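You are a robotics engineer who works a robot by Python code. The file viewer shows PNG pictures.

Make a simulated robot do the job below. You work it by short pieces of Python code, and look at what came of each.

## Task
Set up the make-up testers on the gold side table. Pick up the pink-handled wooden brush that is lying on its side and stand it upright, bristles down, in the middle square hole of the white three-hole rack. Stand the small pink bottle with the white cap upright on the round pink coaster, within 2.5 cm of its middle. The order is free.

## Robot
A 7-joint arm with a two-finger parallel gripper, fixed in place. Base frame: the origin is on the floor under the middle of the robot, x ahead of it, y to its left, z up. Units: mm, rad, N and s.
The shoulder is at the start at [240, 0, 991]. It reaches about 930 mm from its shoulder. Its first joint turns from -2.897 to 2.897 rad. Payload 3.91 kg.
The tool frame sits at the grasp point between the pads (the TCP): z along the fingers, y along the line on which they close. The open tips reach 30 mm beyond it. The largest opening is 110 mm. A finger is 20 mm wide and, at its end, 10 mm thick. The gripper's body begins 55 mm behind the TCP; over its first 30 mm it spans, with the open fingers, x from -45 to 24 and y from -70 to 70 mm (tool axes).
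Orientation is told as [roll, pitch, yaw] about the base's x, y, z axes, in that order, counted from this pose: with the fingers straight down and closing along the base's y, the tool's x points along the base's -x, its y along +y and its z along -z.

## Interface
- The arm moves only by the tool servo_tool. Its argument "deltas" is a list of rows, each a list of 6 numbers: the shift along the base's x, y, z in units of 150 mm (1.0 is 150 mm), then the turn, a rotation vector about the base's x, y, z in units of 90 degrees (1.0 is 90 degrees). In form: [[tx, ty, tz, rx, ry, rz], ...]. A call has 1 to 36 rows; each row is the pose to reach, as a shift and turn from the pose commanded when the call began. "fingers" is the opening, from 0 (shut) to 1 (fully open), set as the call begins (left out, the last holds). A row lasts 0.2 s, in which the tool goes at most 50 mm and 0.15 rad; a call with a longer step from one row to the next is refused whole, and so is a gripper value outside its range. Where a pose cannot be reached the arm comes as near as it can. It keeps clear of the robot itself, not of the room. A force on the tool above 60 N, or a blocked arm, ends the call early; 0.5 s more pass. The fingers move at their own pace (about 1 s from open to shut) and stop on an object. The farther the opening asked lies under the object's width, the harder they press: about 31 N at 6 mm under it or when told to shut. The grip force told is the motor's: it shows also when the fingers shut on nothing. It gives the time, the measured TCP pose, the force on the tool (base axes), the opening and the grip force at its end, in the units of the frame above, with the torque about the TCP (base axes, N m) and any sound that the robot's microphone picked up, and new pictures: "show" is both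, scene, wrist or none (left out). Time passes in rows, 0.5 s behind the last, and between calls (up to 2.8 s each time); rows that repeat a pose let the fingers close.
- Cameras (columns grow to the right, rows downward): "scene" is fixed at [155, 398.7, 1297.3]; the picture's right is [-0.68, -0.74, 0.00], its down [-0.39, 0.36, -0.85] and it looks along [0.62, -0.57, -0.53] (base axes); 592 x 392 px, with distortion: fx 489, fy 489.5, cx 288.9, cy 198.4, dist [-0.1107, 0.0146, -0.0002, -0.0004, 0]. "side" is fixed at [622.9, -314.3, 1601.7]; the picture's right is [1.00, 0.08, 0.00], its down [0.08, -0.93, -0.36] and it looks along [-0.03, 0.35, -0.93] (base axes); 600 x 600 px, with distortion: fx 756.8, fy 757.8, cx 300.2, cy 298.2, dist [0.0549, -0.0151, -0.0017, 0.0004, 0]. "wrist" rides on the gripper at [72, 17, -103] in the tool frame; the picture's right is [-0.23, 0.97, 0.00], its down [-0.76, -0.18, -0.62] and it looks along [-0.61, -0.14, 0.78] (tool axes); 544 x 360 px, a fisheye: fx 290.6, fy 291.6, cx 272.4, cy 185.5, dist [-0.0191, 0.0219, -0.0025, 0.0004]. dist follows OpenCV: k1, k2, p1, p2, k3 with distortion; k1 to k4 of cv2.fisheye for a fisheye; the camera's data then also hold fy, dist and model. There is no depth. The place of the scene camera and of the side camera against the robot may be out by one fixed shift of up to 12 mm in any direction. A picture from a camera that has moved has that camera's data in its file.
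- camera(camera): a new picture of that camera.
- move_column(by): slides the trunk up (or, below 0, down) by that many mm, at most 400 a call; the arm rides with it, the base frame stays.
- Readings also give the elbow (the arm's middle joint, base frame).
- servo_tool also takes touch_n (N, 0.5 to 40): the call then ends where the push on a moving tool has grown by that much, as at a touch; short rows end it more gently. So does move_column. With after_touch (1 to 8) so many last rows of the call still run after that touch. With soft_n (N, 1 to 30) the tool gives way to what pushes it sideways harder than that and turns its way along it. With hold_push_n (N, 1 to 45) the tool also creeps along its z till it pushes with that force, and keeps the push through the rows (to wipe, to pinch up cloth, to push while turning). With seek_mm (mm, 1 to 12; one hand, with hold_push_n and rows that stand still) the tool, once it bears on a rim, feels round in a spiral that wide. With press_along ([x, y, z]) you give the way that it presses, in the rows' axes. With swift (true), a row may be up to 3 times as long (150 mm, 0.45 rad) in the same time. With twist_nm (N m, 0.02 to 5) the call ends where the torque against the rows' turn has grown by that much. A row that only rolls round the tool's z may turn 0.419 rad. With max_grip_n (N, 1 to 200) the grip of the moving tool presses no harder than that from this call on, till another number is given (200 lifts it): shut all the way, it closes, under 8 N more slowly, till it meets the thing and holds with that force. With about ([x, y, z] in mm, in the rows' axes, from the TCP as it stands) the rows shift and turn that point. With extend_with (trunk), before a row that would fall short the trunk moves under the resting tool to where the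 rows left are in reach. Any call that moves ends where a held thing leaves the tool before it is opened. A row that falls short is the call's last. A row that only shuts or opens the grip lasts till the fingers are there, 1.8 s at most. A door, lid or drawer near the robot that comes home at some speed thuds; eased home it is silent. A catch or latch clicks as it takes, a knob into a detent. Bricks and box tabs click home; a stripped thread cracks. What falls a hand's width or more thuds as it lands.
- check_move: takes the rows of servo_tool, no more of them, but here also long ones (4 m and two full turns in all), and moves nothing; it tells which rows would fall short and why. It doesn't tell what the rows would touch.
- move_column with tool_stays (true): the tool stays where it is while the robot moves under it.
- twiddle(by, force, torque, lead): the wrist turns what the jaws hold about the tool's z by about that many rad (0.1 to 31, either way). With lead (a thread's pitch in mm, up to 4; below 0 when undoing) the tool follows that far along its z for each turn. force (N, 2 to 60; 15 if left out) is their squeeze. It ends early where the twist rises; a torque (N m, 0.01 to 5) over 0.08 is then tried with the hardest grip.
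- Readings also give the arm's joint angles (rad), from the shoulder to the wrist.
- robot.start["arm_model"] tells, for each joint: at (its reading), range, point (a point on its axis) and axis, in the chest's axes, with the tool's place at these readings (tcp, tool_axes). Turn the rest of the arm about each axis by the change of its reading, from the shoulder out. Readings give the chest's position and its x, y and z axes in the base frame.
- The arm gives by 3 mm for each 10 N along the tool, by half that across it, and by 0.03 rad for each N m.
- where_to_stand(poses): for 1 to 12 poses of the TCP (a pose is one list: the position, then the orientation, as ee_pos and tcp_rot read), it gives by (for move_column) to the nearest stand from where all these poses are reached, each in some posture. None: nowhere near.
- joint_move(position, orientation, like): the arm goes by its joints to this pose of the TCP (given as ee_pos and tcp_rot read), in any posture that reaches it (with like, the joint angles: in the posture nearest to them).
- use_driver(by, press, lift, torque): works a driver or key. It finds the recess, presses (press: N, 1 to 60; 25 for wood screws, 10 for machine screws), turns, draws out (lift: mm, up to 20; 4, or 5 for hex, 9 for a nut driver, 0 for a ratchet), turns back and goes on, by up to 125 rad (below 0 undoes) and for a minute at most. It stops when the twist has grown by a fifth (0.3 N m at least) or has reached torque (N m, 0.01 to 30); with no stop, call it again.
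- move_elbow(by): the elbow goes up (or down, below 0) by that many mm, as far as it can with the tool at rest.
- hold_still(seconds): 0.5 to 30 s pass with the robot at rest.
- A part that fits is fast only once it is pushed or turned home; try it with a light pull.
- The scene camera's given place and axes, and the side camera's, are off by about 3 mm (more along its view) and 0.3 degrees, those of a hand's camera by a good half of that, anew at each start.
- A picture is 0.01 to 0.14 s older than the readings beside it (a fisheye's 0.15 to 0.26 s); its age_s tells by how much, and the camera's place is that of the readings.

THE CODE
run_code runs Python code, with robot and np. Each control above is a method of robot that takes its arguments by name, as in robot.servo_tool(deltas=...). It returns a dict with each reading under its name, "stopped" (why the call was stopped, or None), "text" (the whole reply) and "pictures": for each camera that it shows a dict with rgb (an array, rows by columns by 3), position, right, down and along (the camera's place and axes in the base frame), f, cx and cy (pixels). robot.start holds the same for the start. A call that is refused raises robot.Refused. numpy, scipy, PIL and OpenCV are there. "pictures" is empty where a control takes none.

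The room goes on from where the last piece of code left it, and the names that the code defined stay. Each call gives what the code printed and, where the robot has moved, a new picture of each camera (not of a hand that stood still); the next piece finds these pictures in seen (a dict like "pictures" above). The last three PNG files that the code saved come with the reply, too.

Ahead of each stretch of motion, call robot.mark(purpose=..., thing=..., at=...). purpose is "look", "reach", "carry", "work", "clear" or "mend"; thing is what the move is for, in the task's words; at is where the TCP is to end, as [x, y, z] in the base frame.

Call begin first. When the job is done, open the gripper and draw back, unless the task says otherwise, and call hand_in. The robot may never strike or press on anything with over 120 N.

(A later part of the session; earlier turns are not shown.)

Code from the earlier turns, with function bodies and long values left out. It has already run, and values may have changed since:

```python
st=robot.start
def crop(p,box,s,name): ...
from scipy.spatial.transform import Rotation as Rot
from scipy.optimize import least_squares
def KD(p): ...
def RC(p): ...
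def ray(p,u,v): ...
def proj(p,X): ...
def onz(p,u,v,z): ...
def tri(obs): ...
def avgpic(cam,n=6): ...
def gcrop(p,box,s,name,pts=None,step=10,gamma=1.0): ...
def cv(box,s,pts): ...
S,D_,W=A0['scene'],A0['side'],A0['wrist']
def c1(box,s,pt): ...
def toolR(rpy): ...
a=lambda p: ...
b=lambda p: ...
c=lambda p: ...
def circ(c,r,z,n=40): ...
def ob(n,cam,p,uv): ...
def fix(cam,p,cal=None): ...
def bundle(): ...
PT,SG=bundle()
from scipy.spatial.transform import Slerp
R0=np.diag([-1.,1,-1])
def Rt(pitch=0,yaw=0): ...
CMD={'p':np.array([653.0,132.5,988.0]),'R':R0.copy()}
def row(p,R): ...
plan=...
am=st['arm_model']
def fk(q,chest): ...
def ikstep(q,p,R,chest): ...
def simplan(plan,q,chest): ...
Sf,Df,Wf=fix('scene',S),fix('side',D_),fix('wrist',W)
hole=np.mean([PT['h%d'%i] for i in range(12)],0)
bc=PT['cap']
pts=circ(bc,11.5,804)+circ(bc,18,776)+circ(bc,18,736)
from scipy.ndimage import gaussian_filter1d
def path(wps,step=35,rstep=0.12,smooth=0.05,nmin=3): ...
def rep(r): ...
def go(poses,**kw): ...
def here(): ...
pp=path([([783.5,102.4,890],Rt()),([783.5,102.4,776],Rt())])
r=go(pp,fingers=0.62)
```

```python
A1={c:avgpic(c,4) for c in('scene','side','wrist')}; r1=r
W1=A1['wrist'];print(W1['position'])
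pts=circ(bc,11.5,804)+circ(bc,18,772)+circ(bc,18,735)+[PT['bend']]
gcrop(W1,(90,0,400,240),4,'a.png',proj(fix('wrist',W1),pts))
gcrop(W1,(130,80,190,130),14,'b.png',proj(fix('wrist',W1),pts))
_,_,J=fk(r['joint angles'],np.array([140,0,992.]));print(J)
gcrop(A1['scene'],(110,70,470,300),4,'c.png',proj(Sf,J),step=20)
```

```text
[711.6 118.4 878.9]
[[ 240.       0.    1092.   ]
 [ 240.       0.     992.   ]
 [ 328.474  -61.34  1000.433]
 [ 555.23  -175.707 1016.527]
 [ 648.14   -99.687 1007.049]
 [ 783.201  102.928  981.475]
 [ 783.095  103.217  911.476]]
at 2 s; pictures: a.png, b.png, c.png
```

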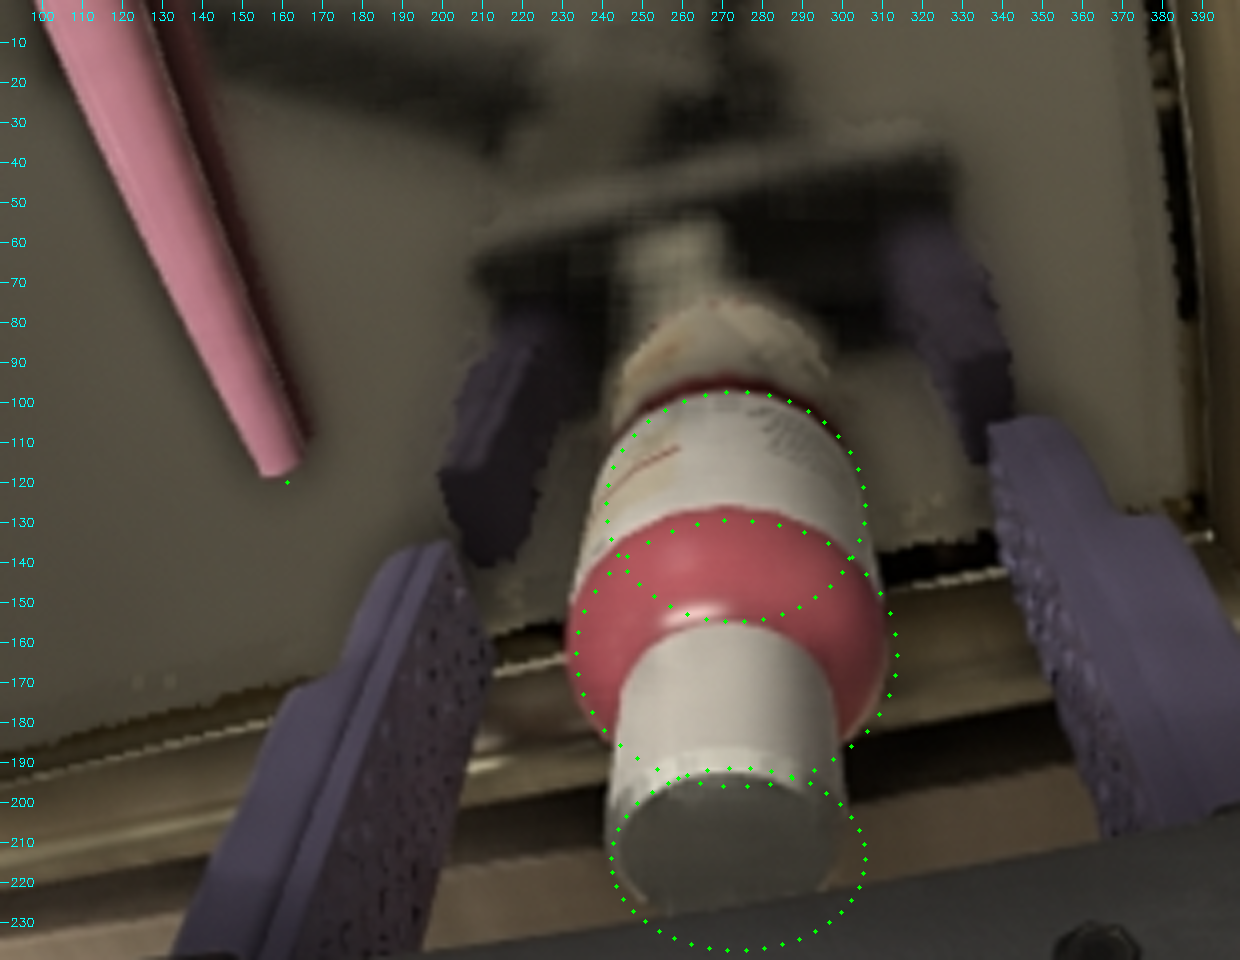

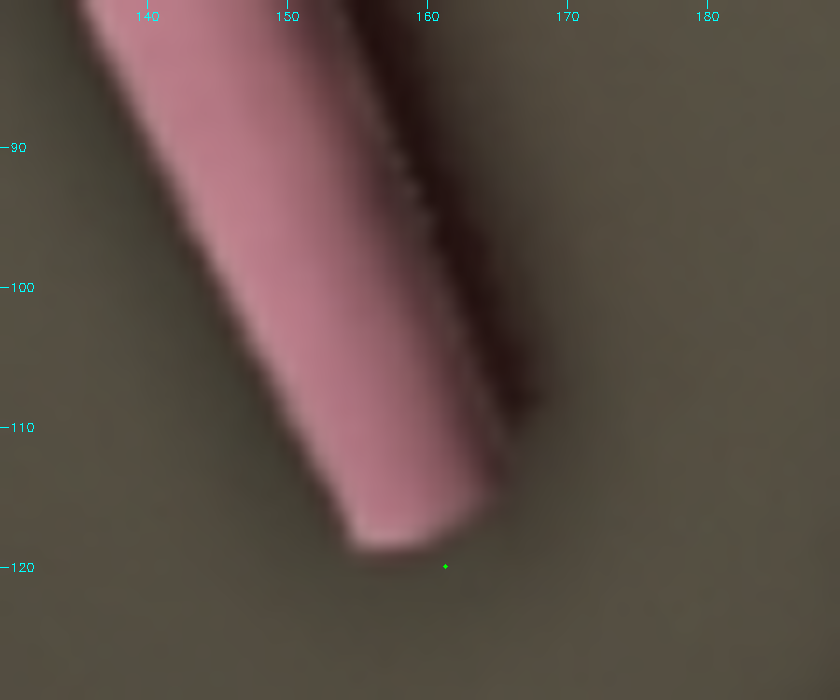

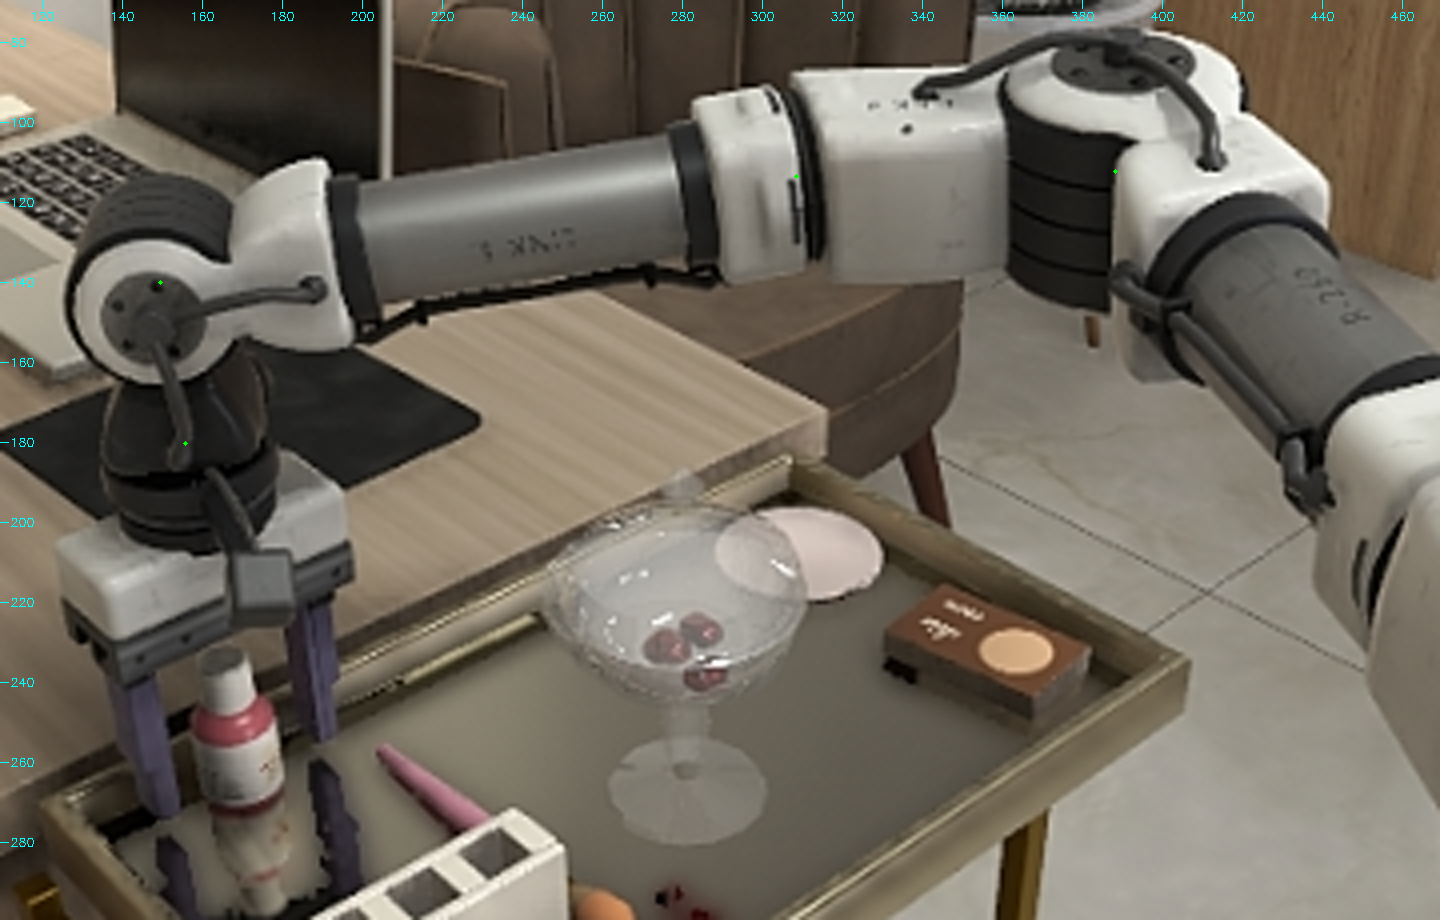

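```python
ob('bend','wrist',W1,(159.5,116.3));ob('cap','wrist',W1,(271,210.5))
PT,SG=bundle()
for n in('h4','bend','cap','btip','coaster'): print(n,PT[n],SG[n])
co=PT['coaster'][:2]+(CMD['p'][:2]-PT['cap'][:2])
pp=path([([781,100,860],Rt()),([co[0],co[1],860],Rt()),([co[0],co[1],792],Rt())],smooth=0.05)
print(np.array([p for p,_ in pp]).round())
print(robot.check_move(deltas=[row(*q) for q in pp])['text'])
r=go([here()],fingers=0,max_grip_n=15)
if 28<r['grip_width']<39:
    robot.mark(purpose='carry',thing='small pink bottle with the white cap',at=[co[0],co[1],780])
    r=go(pp)
```

```text
rms px 0.19822639191901165 shift [-3.044  0.804 -2.321]
{'scene': (array([-3.549,  1.091, -0.62 ]), array([ 0.236, -0.208,  0.077])), 'side': (array([-3.054,  0.657, -4.51 ]), array([ 0.101,  0.066, -0.117])), 'wrist': (array([-0.01 ,  0.157, -0.005]), array([-0.314,  0.2  ,  0.09 ]))}
h4 [627.461 126.046 794.044] [1.379 1.338 1.933]
bend [758.22   42.824 737.833] [1.363 1.423 1.799]
cap [781.335 101.47  802.428] [1.607 1.243 1.655]
btip [587.252  43.383 745.004] [1.439 1.492 2.081]
coaster [ 747.13  -209.728  736.487] [1.622 1.963 2.205]
[[ 783.  102.  792.]
 [ 782.  100.  824.]
 [ 781.   92.  849.]
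 [ 778.   69.  859.]
 [ 775.   38.  860.]
 [ 771.    6.  860.]
 [ 768.  -27.  860.]
 [ 765.  -59.  860.]
 [ 761.  -91.  860.]
 [ 758. -124.  860.]
 [ 755. -156.  860.]
 [ 752. -186.  858.]
 [ 750. -204.  843.]
 [ 749. -208.  820.]
 [ 749. -209.  801.]
 [ 749. -209.  792.]]
every row is in reach
{'stopped': None, 'time_s': 4.5, 'ee_pos': [782.8, 102.6, 775.3], 'tcp_rot': [0.001, 0.001, 0.001], 'wrist_force': [-1.0, 0.1, 0.3], 'ft_torque': [0.03, 0.04, -0.04], 'grip_width': 35.0, 'finger_force': 14.3, 'joint angles': [0.606, 1.649, -1.674, 1.597, -1.492, 1.466, -2.161], 'elbow': [557.3, -175.0, 1014.2], 'chest position': [139.9, -0.8, 991.7]}
 []
{'stopped': None, 'time_s': 8.0, 'ee_pos': [749.1, -207.8, 790.7], 'tcp_rot': [0.001, 0.001, 0.001], 'wrist_force': [0.9, -0.2, -1.2], 'ft_torque': [-0.01, -0.01, 0.01], 'grip_width': 35.0, 'finger_force': 14.0, 'joint angles': [1.19, 1.642, -1.627, 1.609, -1.499, 1.513, -2.728], 'elbow': [409.5, -323.1, 1013.0], 'chest position': [139.9, -0.8, 991.7]}
 []
at 8 s; pictures: scene, wrist, side
```

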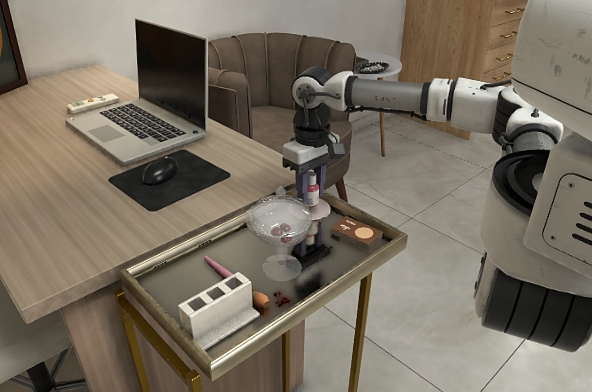

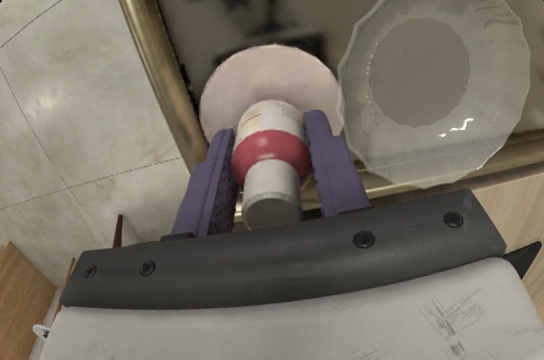

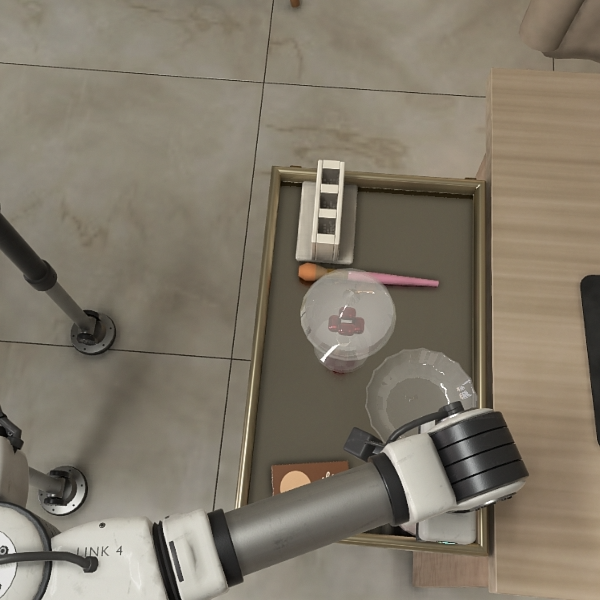

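```python
A2={c:avgpic(c,4) for c in('scene','side','wrist')};W2=A2['wrist'];W2f=fix('wrist',W2);Sf,Df=fix('scene',S),fix('side',D_)
dw=[(338,68),(341,110),(353,150),(385,178),(430,189),(470,176),(505,141),(527,90),(532,45),(520,10),(370,10),(352,35)]
ds=[b(p)[1:] for p in[(322,600),(772,600),(550,372),(352,465),(405,408),(470,378),(630,390),(700,435),(745,500),(343,683),(390,750),(463,797),(625,808),(695,775),(745,715)]]
for z in(745,750,755,760,765,770):
    out=[]
    for p,l in((W2f,dw),(Df,ds)):
        Q=np.array([onz(p,u,v,z) for u,v in l])[:,:2]
        s=least_squares(lambda x:np.linalg.norm(Q-x[:2],axis=1)-x[2],[740,-110,60]);out.append(s.x)
    print(z,out)
pts=circ(PT['coaster'],44,736.5)
gcrop(W2,(170,0,544,220),3,'a.png',np.r_[proj(W2f,pts),dw],step=20)
gcrop(A2['scene'],(260,140,360,240),10,'b.png',proj(Sf,pts))
```

```text
745 [array([746.388, -97.638,  72.283]), array([ 739.94 , -107.078,   64.793])]
750 [array([ 744.054, -100.783,   69.854]), array([ 739.235, -108.289,   64.413])]
755 [array([ 741.719, -103.929,   67.425]), array([ 738.531, -109.501,   64.033])]
760 [array([ 739.385, -107.074,   64.996]), array([ 737.826, -110.713,   63.653])]
765 [array([ 737.05 , -110.219,   62.568]), array([ 737.121, -111.925,   63.272])]
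770 [array([ 734.716, -113.364,   60.139]), array([ 736.417, -113.137,   62.892])]
at 8 s; pictures: a.png, b.png
```

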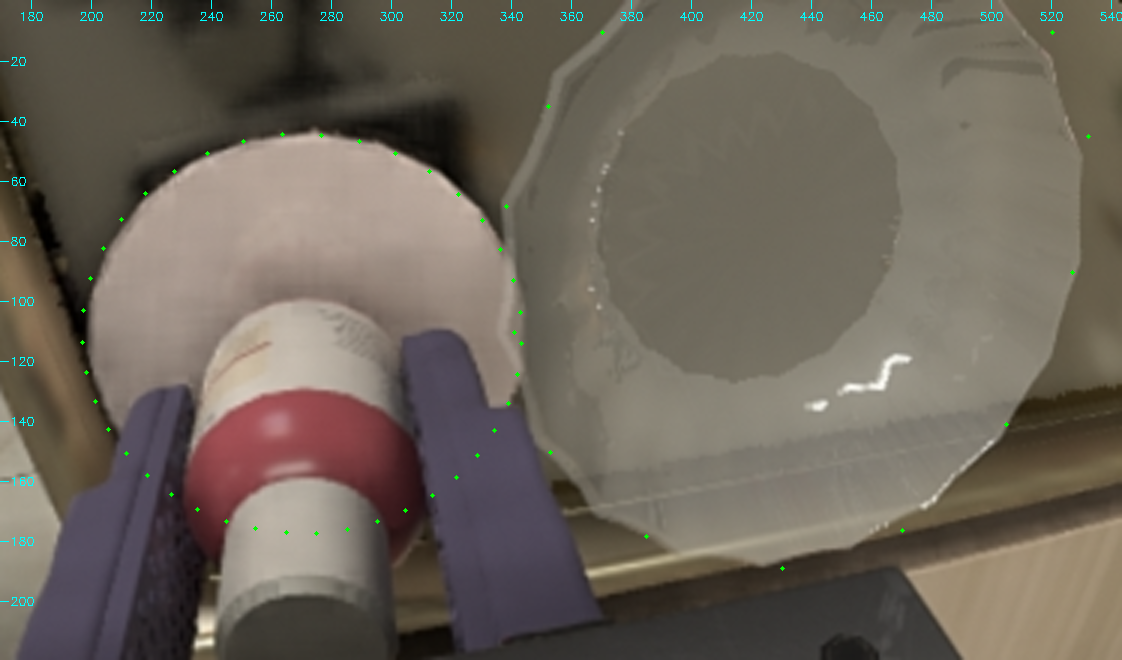

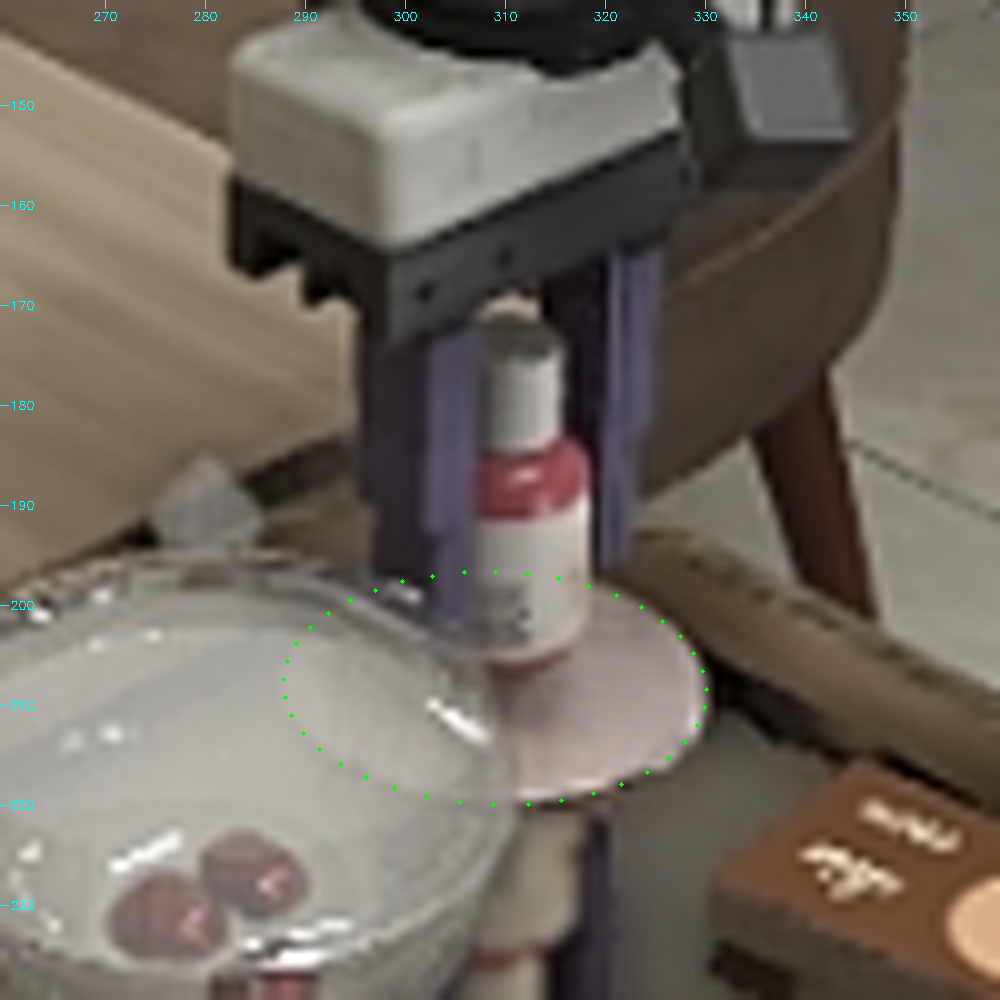

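```python
x0=CMD['p'][0]
robot.mark(purpose='carry',thing='small pink bottle with the white cap',at=[x0,-213,779])
pp=[(np.array([x0,y,z]),Rt()) for y,z in[(-211,788.5),(-213,785),(-213,782.5),(-213,780.5),(-213,779),(-213,777.5),(-213,776),(-213,774.5)]]
r=go(pp,touch_n=2.5)
```

```text
RESYNC p from reading
{'stopped': "stopped in row 6: the force on the tool changed by as much as was asked; the commanded pose now lies on the row's line, as far along as the tool got", 'time_s': 9.7, 'ee_pos': [750.4, -211.0, 781.3], 'tcp_rot': [0.001, 0.001, 0.001], 'wrist_force': [-0.3, 0.8, 0.1], 'ft_torque': [-0.02, -0.02, 0.0], 'grip_width': 35.0, 'finger_force': 14.9, 'joint angles': [1.19, 1.628, -1.641, 1.599, -1.513, 1.499, -2.738], 'elbow': [405.3, -320.3, 1006.7], 'chest position': [139.9, -0.8, 991.6]}
time_s: 9.7
ee_pos: [750.4, -211.0, 781.3]
tcp_rot: [0.001, 0.001, 0.001]
wrist_force: [-0.3, 0.8, 0.1]
ft_torque: [-0.02, -0.02, 0.0]
grip_width: 35.0
finger_force: 14.9
joint angles: [1.19, 1.628, - []
at 10 s; pictures: scene, wrist, side
```

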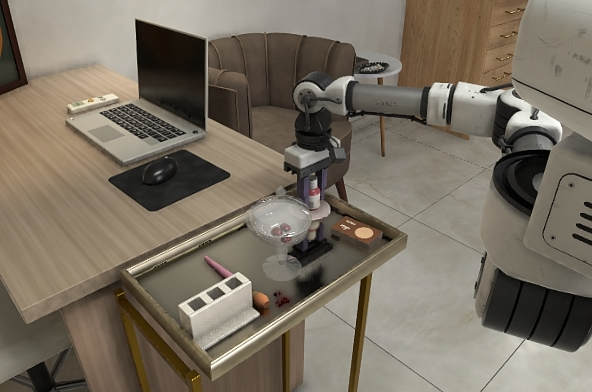

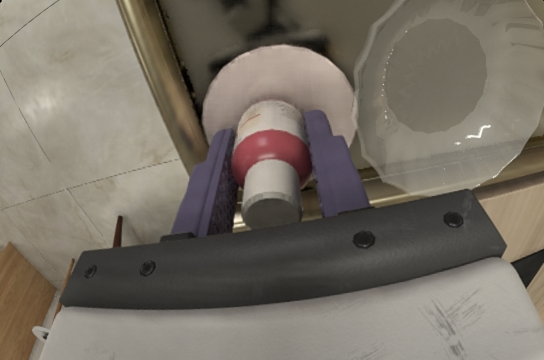

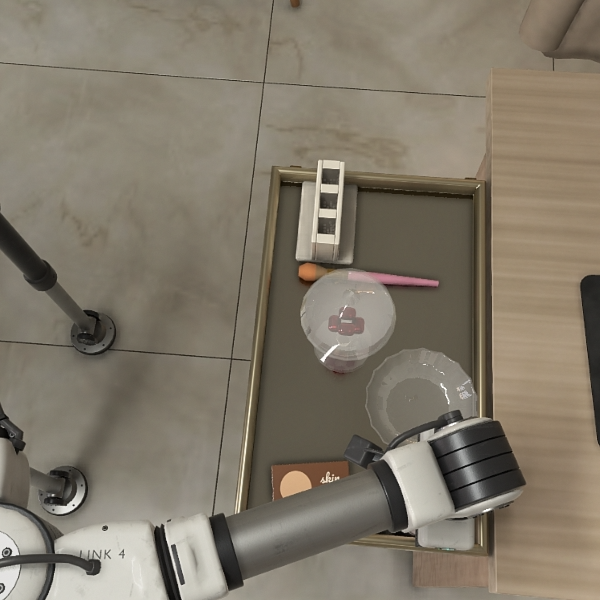

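```python
A3={c:avgpic(c,10) for c in('scene','side')};A3['wrist']=avgpic('wrist',2)
Rw0=R0.T@RC(W).T; pw0=R0.T@(W['position']-np.array([653.0,132.5,988.0]))
def tcpw(p):
    Rr=RC(p).T@np.linalg.inv(Rw0);U,_,Vt=np.linalg.svd(Rr);Rr=U@Vt; return p['position']-Rr@pw0,Rr
for p in(W1,W2,A3['wrist']): print(tcpw(p)[0])
def rings(tip,end,prof,n=24):
    ax=(end-tip)/np.linalg.norm(end-tip);e1=np.cross(ax,[0.3,0.5,0.8]);e1/=np.linalg.norm(e1);e2=np.cross(ax,e1)
    return np.array([tip+ax*s+r*(np.cos(t)*e1+np.sin(t)*e2) for s,r in prof for t in np.linspace(0,2*np.pi,n,endpoint=False)])
prof=[(0,5),(11,11),(21,9.5),(34,4.7)]
pts=rings(PT['btip'],PT['bend'],prof)
gcrop(A3['scene'],(245,283,277,318),24,'a.png',proj(Sf,pts),step=5)
gcrop(A3['side'],(292,255,337,290),24,'b.png',proj(Df,pts),step=5)
gcrop(W,(172,14,208,54),24,'c.png',proj(fix('wrist',W),pts),step=5)
im=A3['side']['rgb'].astype(float)
print('head col',im[259:285,307:310,0].mean(1).round())
print('hole col',im[188:213,325:331,1].mean(1).round())
print('hole row',im[199:202,311:346,1].mean(0).round())
```

```text
[782.826 101.202 775.762]
[ 748.067 -208.566  790.619]
[ 749.165 -212.301  781.057]
head col [145. 109.  69.  63. 136. 156. 166. 177. 183. 187. 192. 196. 198. 199.
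 196. 193. 188. 174. 161. 144. 125.  91.  46.  44.  51.  59.]
hole col [211. 211. 211. 216. 199. 102.  77.  79.  77.  76.  74.  72.  71.  72.
  72.  69.  64.  62.  64.  54.  90. 197. 216. 212. 212.]
hole row [164. 160. 156. 170. 230. 215. 212. 205. 136.  51.  39.  44.  48.  54.
  63.  68.  72.  74.  75.  78.  78.  75.  75.  73.  77.  75. 155. 230.
 211. 213. 194. 114.  67.  74.  76.]
at 10 s; pictures: a.png, b.png, c.png
```

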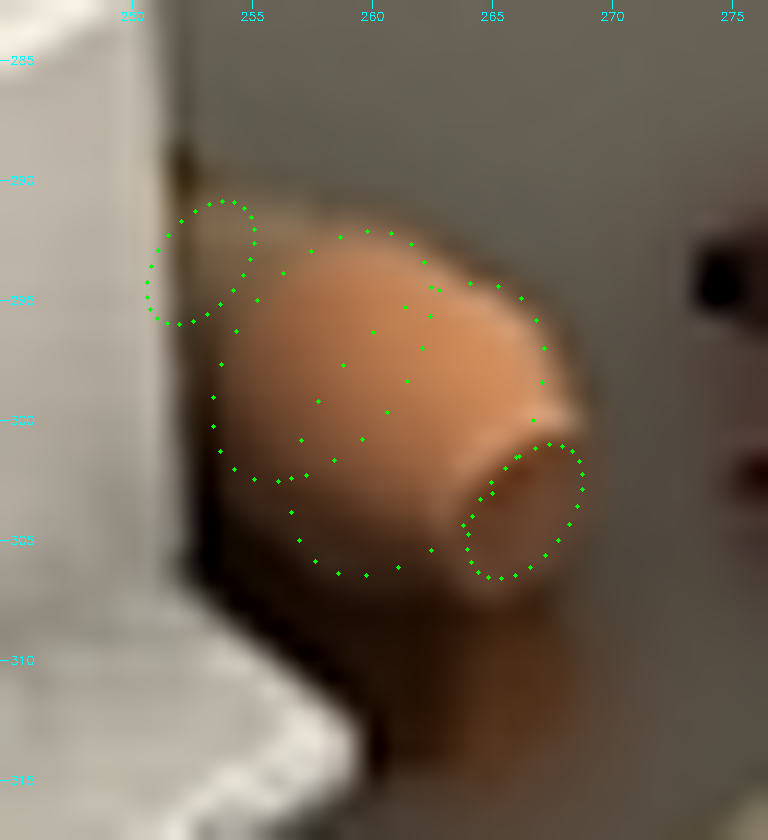

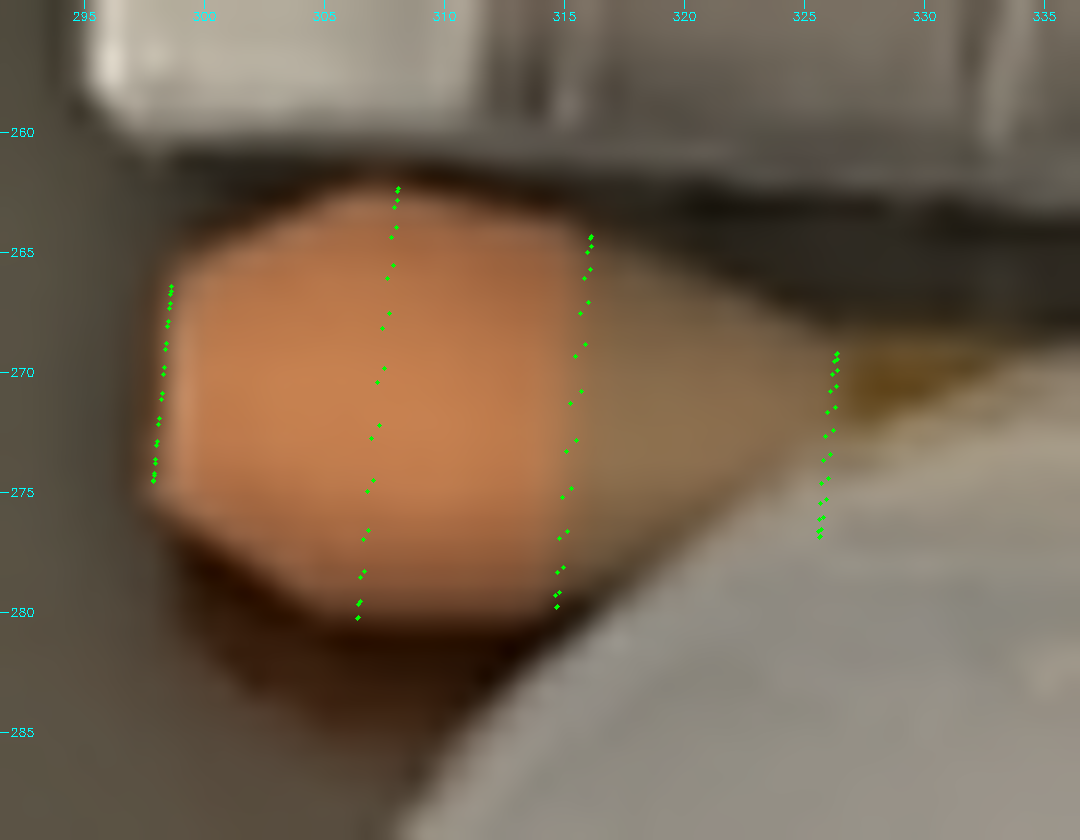

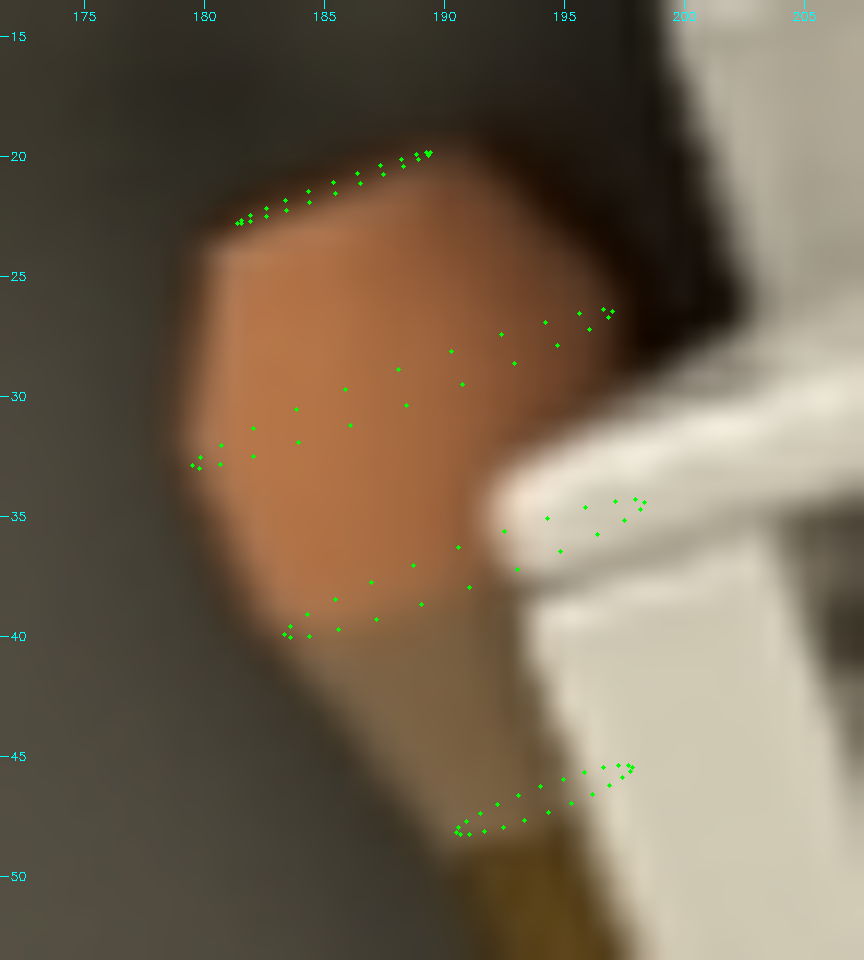

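```python
CMD['p']=np.array([749.2,-212.6,781.1])
GC=(648.5,-39.5)
glass=np.array(sum([circ(GC,r_,z_) for r_,z_ in[(35,735),(8,770),(25,800),(45,815),(53,833),(48,850),(35,866),(18,875),(10,890),(3,901)]],[]))
def segd(P,a,b):
    t=np.clip((P-a)@(b-a)/((b-a)@(b-a)),0,1);return np.linalg.norm(P-a-t[:,None]*(b-a),axis=1).min()
def boxd(P,p,R,lo,hi):
    Q=(P-p)@R;return np.linalg.norm(np.maximum(0,np.maximum(np.array(lo)-Q,Q-np.array(hi))),axis=1).min()
def handclear(p,R,P=glass): return [round(boxd(P,p,R,*bx)) for bx in(((-12,-38,-55),(12,38,30)),((-45,-62,-110),(24,62,-55)),((50,-5,-135),(100,42,-88)))]
def armclear(J):
    f=(J[5]-J[4])/np.linalg.norm(J[5]-J[4])
    return round(segd(glass,J[3],J[4]+f*30)-55),round(segd(glass,J[4],J[5])-38),round(segd(glass,J[1],J[3])-60)
ch=np.array([140,0,992.])
def family(p,R,q):
    q=np.array(q);p0,Rr,_=fk(q,ch);sl=Slerp([0,1],Rot.from_matrix([Rr,R]))
    for t in np.linspace(0,1,12)[1:]: q=ikstep(q,p0+(p-p0)*t,sl(t).as_matrix(),ch)
    for d in(-.3,-.15,0,.15,.3):
        qq=ikstep(q+d*np.eye(7)[1],p,R,ch);J=fk(qq,ch)[2];print('  ',qq.round(2),J[3].round(),armclear(J))
for tilt,gx in((30,700),(35,695)):
    Rg=Rt(tilt);pg=np.array([gx,43,740])-22*Rg[:,2]
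    print(tilt,pg,handclear(pg,Rg));family(pg,Rg,r['joint angles'])
print(armclear(fk(r1['joint angles'],ch)[2]))
gcrop(S,(225,175,325,290),8,'a.png',proj(Sf,glass))
gcrop(W,(50,45,200,205),6,'b.png',proj(fix('wrist',W),glass))
```

```text
30 [711.     43.    759.053] [23, 24, 46]
   [ 0.67  1.49 -1.63  1.49 -1.25  1.86 -2.28] [ 543. -196.  962.] (33, 39, 119)
   [ 0.67  1.53 -1.67  1.49 -1.22  1.83 -2.29] [ 544. -195.  973.] (38, 43, 126)
   [ 0.66  1.56 -1.7   1.49 -1.18  1.79 -2.3 ] [ 545. -194.  984.] (42, 47, 132)
   [ 0.66  1.6  -1.74  1.49 -1.15  1.76 -2.32] [ 546. -193.  996.] (47, 51, 138)
   [ 0.65  1.63 -1.78  1.49 -1.11  1.73 -2.33] [ 547. -191. 1006.] (51, 55, 144)
35 [707.619  43.    758.021] [21, 26, 49]
   [ 0.64  1.48 -1.64  1.43 -1.2   1.91 -2.29] [ 548. -187.  958.] (28, 38, 109)
   [ 0.64  1.52 -1.68  1.43 -1.17  1.88 -2.3 ] [ 549. -187.  968.] (32, 41, 115)
   [ 0.64  1.55 -1.72  1.43 -1.13  1.85 -2.32] [ 550. -186.  979.] (36, 45, 121)
   [ 0.63  1.58 -1.76  1.43 -1.1   1.82 -2.33] [ 551. -184.  989.] (40, 49, 126)
   [ 0.62  1.61 -1.79  1.43 -1.07  1.79 -2.35] [ 552. -183.  999.] (44, 52, 132)
(54, 67, 139)
at 10 s; pictures: a.png, b.png
```

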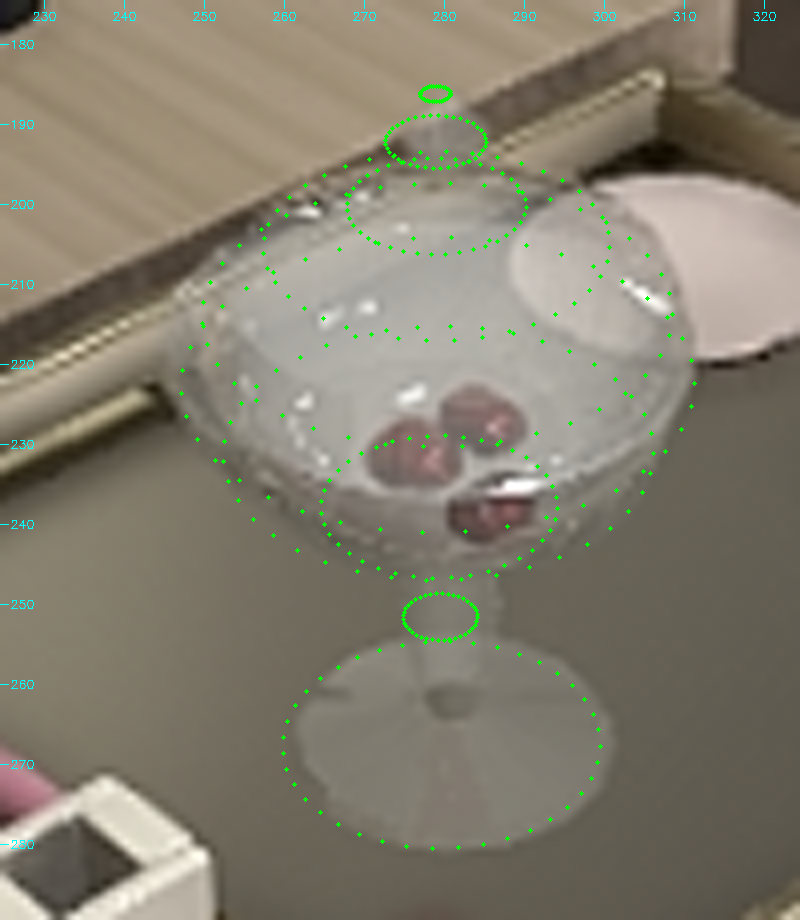

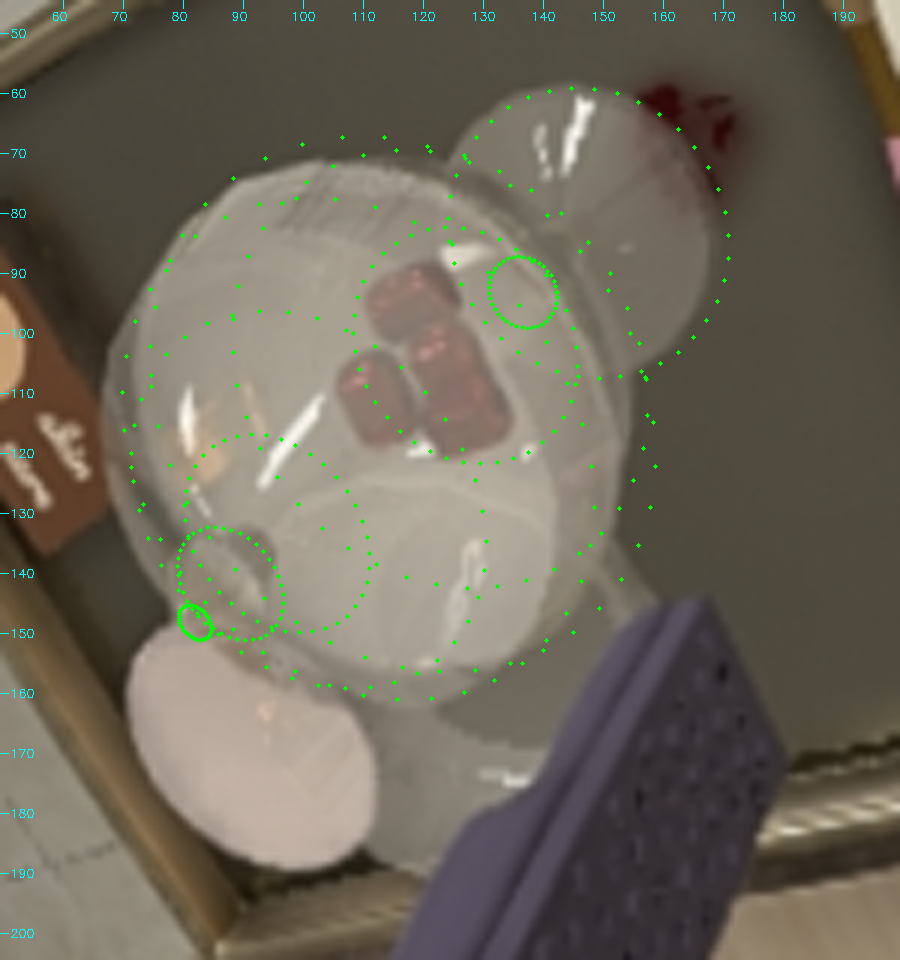

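```python
TILT=32;Rg=Rt(TILT);pg=np.array([697,43,740])-22*Rg[:,2];pre=pg-32*Rg[:,2]
up=np.array([750,-212.6,862.])
robot.mark(purpose='clear',thing='small pink bottle with the white cap',at=list(up))
r=go([here()],fingers=0.43)
pp=path([(up,Rt()),([772,-80,872],Rt(12)),([755,43,835],Rt(28)),(pre,Rg)],smooth=0.04)
for p,R in pp: print(p.round(),handclear(p,R))
ck=robot.check_move(deltas=[row(*q) for q in pp])['text'];print(ck)
if r['grip_width']>44 and ck.startswith('every'):
    robot.mark(purpose='reach',thing='pink-handled wooden brush',at=list(pg))
    r=go(pp)
```

```text
{'stopped': None, 'time_s': 10.4, 'ee_pos': [750.4, -211.0, 781.4], 'tcp_rot': [0.001, 0.001, 0.001], 'wrist_force': [0.2, -0.8, -0.6], 'ft_torque': [-0.02, -0.01, -0.01], 'grip_width': 46.8, 'finger_force': 0.0, 'joint angles': [1.19, 1.628, -1.641, 1.599, -1.513, 1.499, -2.738], 'elbow': [405.3, -320.3, 1006.7], 'chest position': [139.9, -0.8, 991.6]}
 []
[ 749. -213.  798.] [109, 84, 90]
[ 750. -212.  830.] [109, 94, 108]
[ 751. -206.  857.] [104, 103, 119]
[ 756. -179.  864.] [85, 97, 111]
[ 761. -146.  867.] [66, 91, 92]
[ 766. -114.  869.] [55, 92, 83]
[770. -82. 870.] [52, 97, 85]
[768. -50. 863.] [47, 95, 86]
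[764. -19. 854.] [41, 90, 86]
[759.  12. 844.] [37, 83, 95]
[752.  37. 831.] [42, 74, 104]
[740.  43. 810.] [42, 56, 90]
[730.  43. 794.] [42, 45, 76]
[726.  43. 786.] [42, 38, 70]
every row is in reach
{'stopped': None, 'time_s': 13.6, 'ee_pos': [723.6, 44.7, 785.1], 'tcp_rot': [-0.001, 0.558, 0.002], 'wrist_force': [0.0, 0.2, 0.3], 'ft_torque': [0.0, -0.01, 0.02], 'grip_width': 46.8, 'finger_force': 0.2, 'joint angles': [0.606, 1.691, -1.803, 1.405, -1.028, 1.772, -2.375], 'elbow': [555.4, -177.5, 1024.4], 'chest position': [141.2, -0.2, 991.5]}
 []
at 14 s; pictures: scene, wrist, side
```

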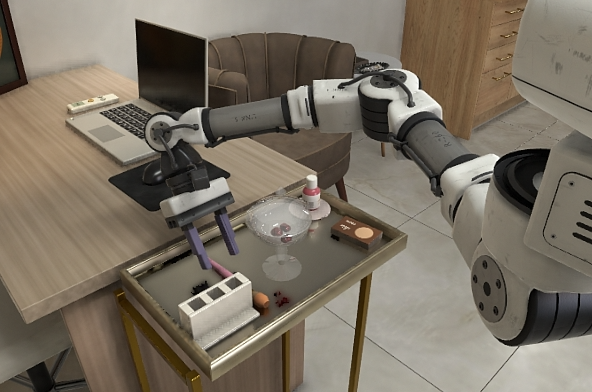

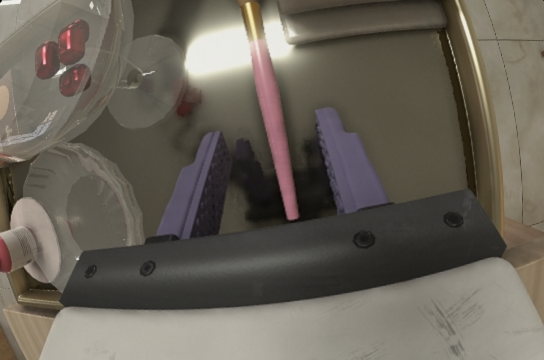

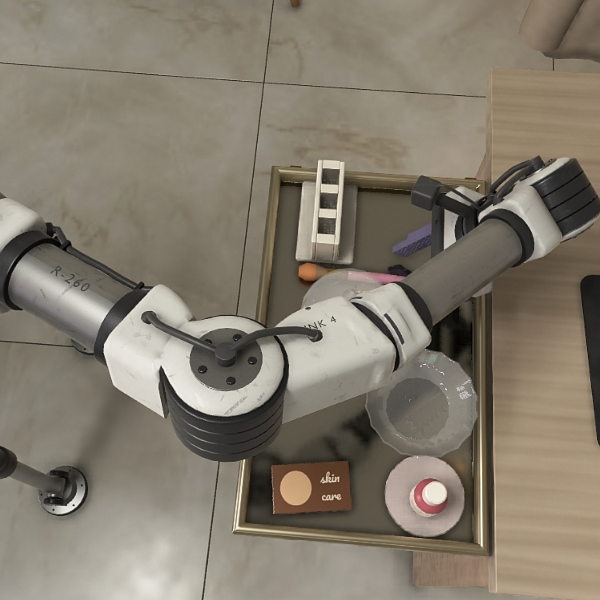

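```python
A4={c:avgpic(c,5) for c in('scene','side','wrist')};W4=A4['wrist'];print(tcpw(W4)[0],CMD['p'])
ob('bend','wrist',W4,(292.8,219.3))
ob('fer','wrist',W4,(257.5,40));ob('fer','wrist',W,c1((170,50),8,(256,141)));ob('fer','side',D_,c1((340,190),8,(64,683)))
PT,SG=bundle();Sf,Df=fix('scene',S),fix('side',D_);W4f=fix('wrist',W4)
for n in('h4','bend','fer','cap','btip','coaster'): print(n,PT[n],SG[n])
p4,R4=tcpw(W4)
def fpts(p,R,w): return [p+R@np.array([x,sg*(w/2+d),30]) for x in(-10,10) for sg in(-1,1) for d in(0,10)]
pts=np.r_[np.linspace(PT['btip'],PT['bend'],18),fpts(p4,R4,46.8)]
gcrop(W4,(180,0,370,235),5,'a.png',proj(W4f,pts))
gcrop(A4['scene'],(170,210,270,320),10,'b.png',proj(Sf,pts))
gcrop(A4['side'],(340,210,450,300),10,'c.png',proj(Df,pts))
```

```text
[724.112  43.553 785.999] [725.616  43.    785.795]
rms px 0.2186406192821419 shift [-1.927  0.86  -3.758]
{'scene': (array([-1.559,  0.017, -1.294]), array([ 0.208, -0.198,  0.05 ])), 'side': (array([-2.63 ,  1.86 , -7.196]), array([-0.021,  0.105, -0.1  ])), 'wrist': (array([ 0.018,  0.685, -0.444]), array([-0.376,  0.184,  0.05 ]))}
h4 [627.036 126.478 796.619] [1.275 1.31  1.333]
bend [757.401  44.053 740.503] [1.113 1.26  1.084]
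fer [647.308  44.626 746.368] [1.338 1.251 1.061]
cap [779.888 101.906 804.742] [1.358 1.226 1.053]
btip [587.075  44.341 747.804] [1.347 1.401 1.439]
coaster [ 746.056 -207.323  739.067] [1.411 1.617 1.704]
at 14 s; pictures: a.png, b.png, c.png
```

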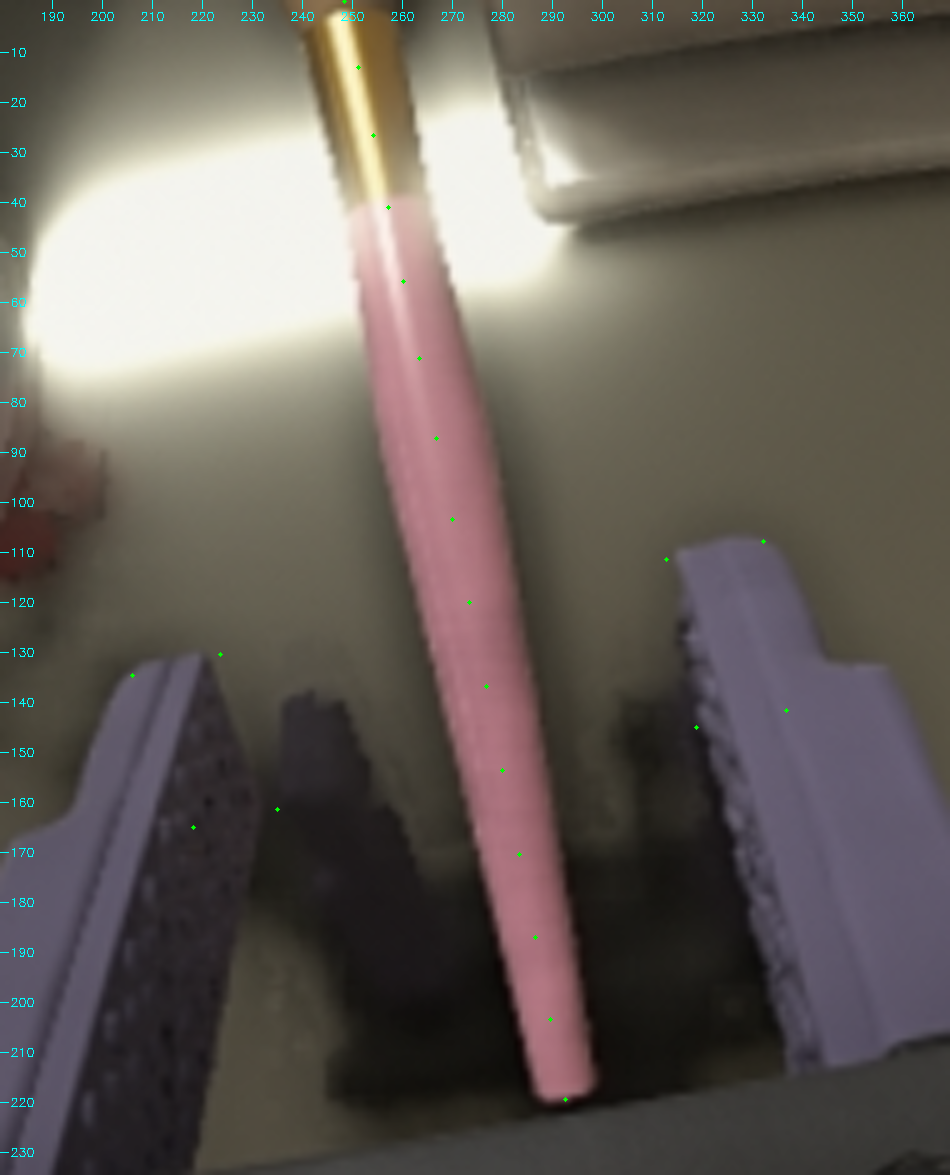

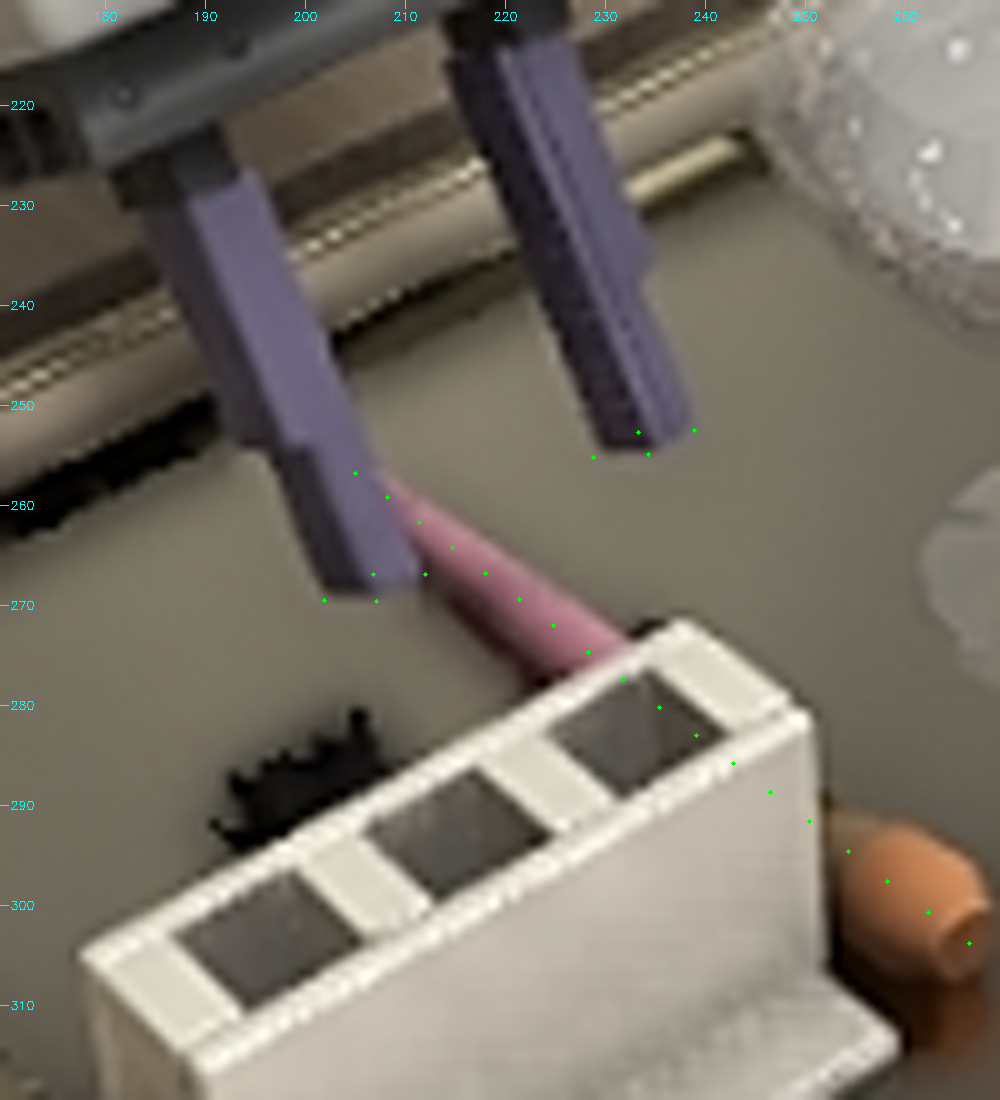

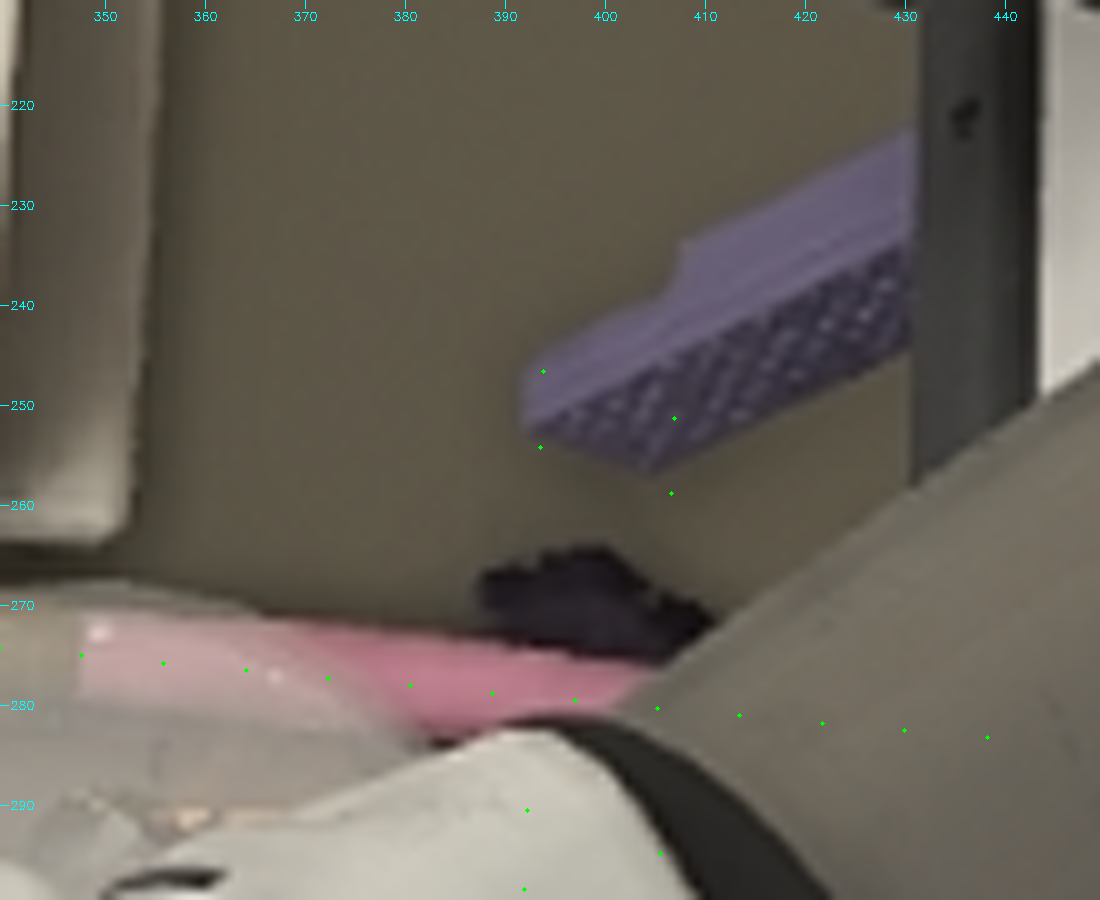

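```python
pg=np.array([708,43.8,766.5]);print(handclear(pg,Rg))
robot.mark(purpose='reach',thing='pink-handled wooden brush',at=list(pg))
pp=[(np.array(p,float),Rg) for p in[(716,43.5,779),(709,43.8,772.5),(708,43.8,769.5),(708,43.8,768),(708,43.8,766.5),(708,43.8,765),(708,43.8,764)]]
r=go(pp,touch_n=2.5,fingers=0.3)
print(tcpw(robot.camera(camera='wrist')['pictures']['wrist'])[0])
```

```text
[25, 20, 51]
RESYNC p from reading
{'stopped': "stopped in row 7: the force on the tool changed by as much as was asked; the commanded pose now lies on the row's line, as far along as the tool got", 'time_s': 16.1, 'ee_pos': [707.0, 44.2, 765.0], 'tcp_rot': [0.0, 0.558, 0.0], 'wrist_force': [-0.6, 0.4, -0.5], 'ft_torque': [0.01, 0.01, 0.03], 'grip_width': 33.3, 'finger_force': 0.0, 'joint angles': [0.635, 1.669, -1.817, 1.471, -1.049, 1.73, -2.349], 'elbow': [551.9, -189.2, 1017.0], 'chest position': [141.2, -0.2, 991.5]}
time_s: 16.1
ee_pos: [707.0, 44.2, 765.0]
tcp_rot: [0.0, 0.558, 0.0]
wrist_force: [-0.6, 0.4, -0.5]
ft_torque: [0.01, 0.01, 0.03]
grip_width: 33.3
finger_force: 0.0
joint angles: [0.635, 1.669, -1.817 []
[708.414  44.025 765.446]
at 16 s; pictures: scene, wrist, side
```

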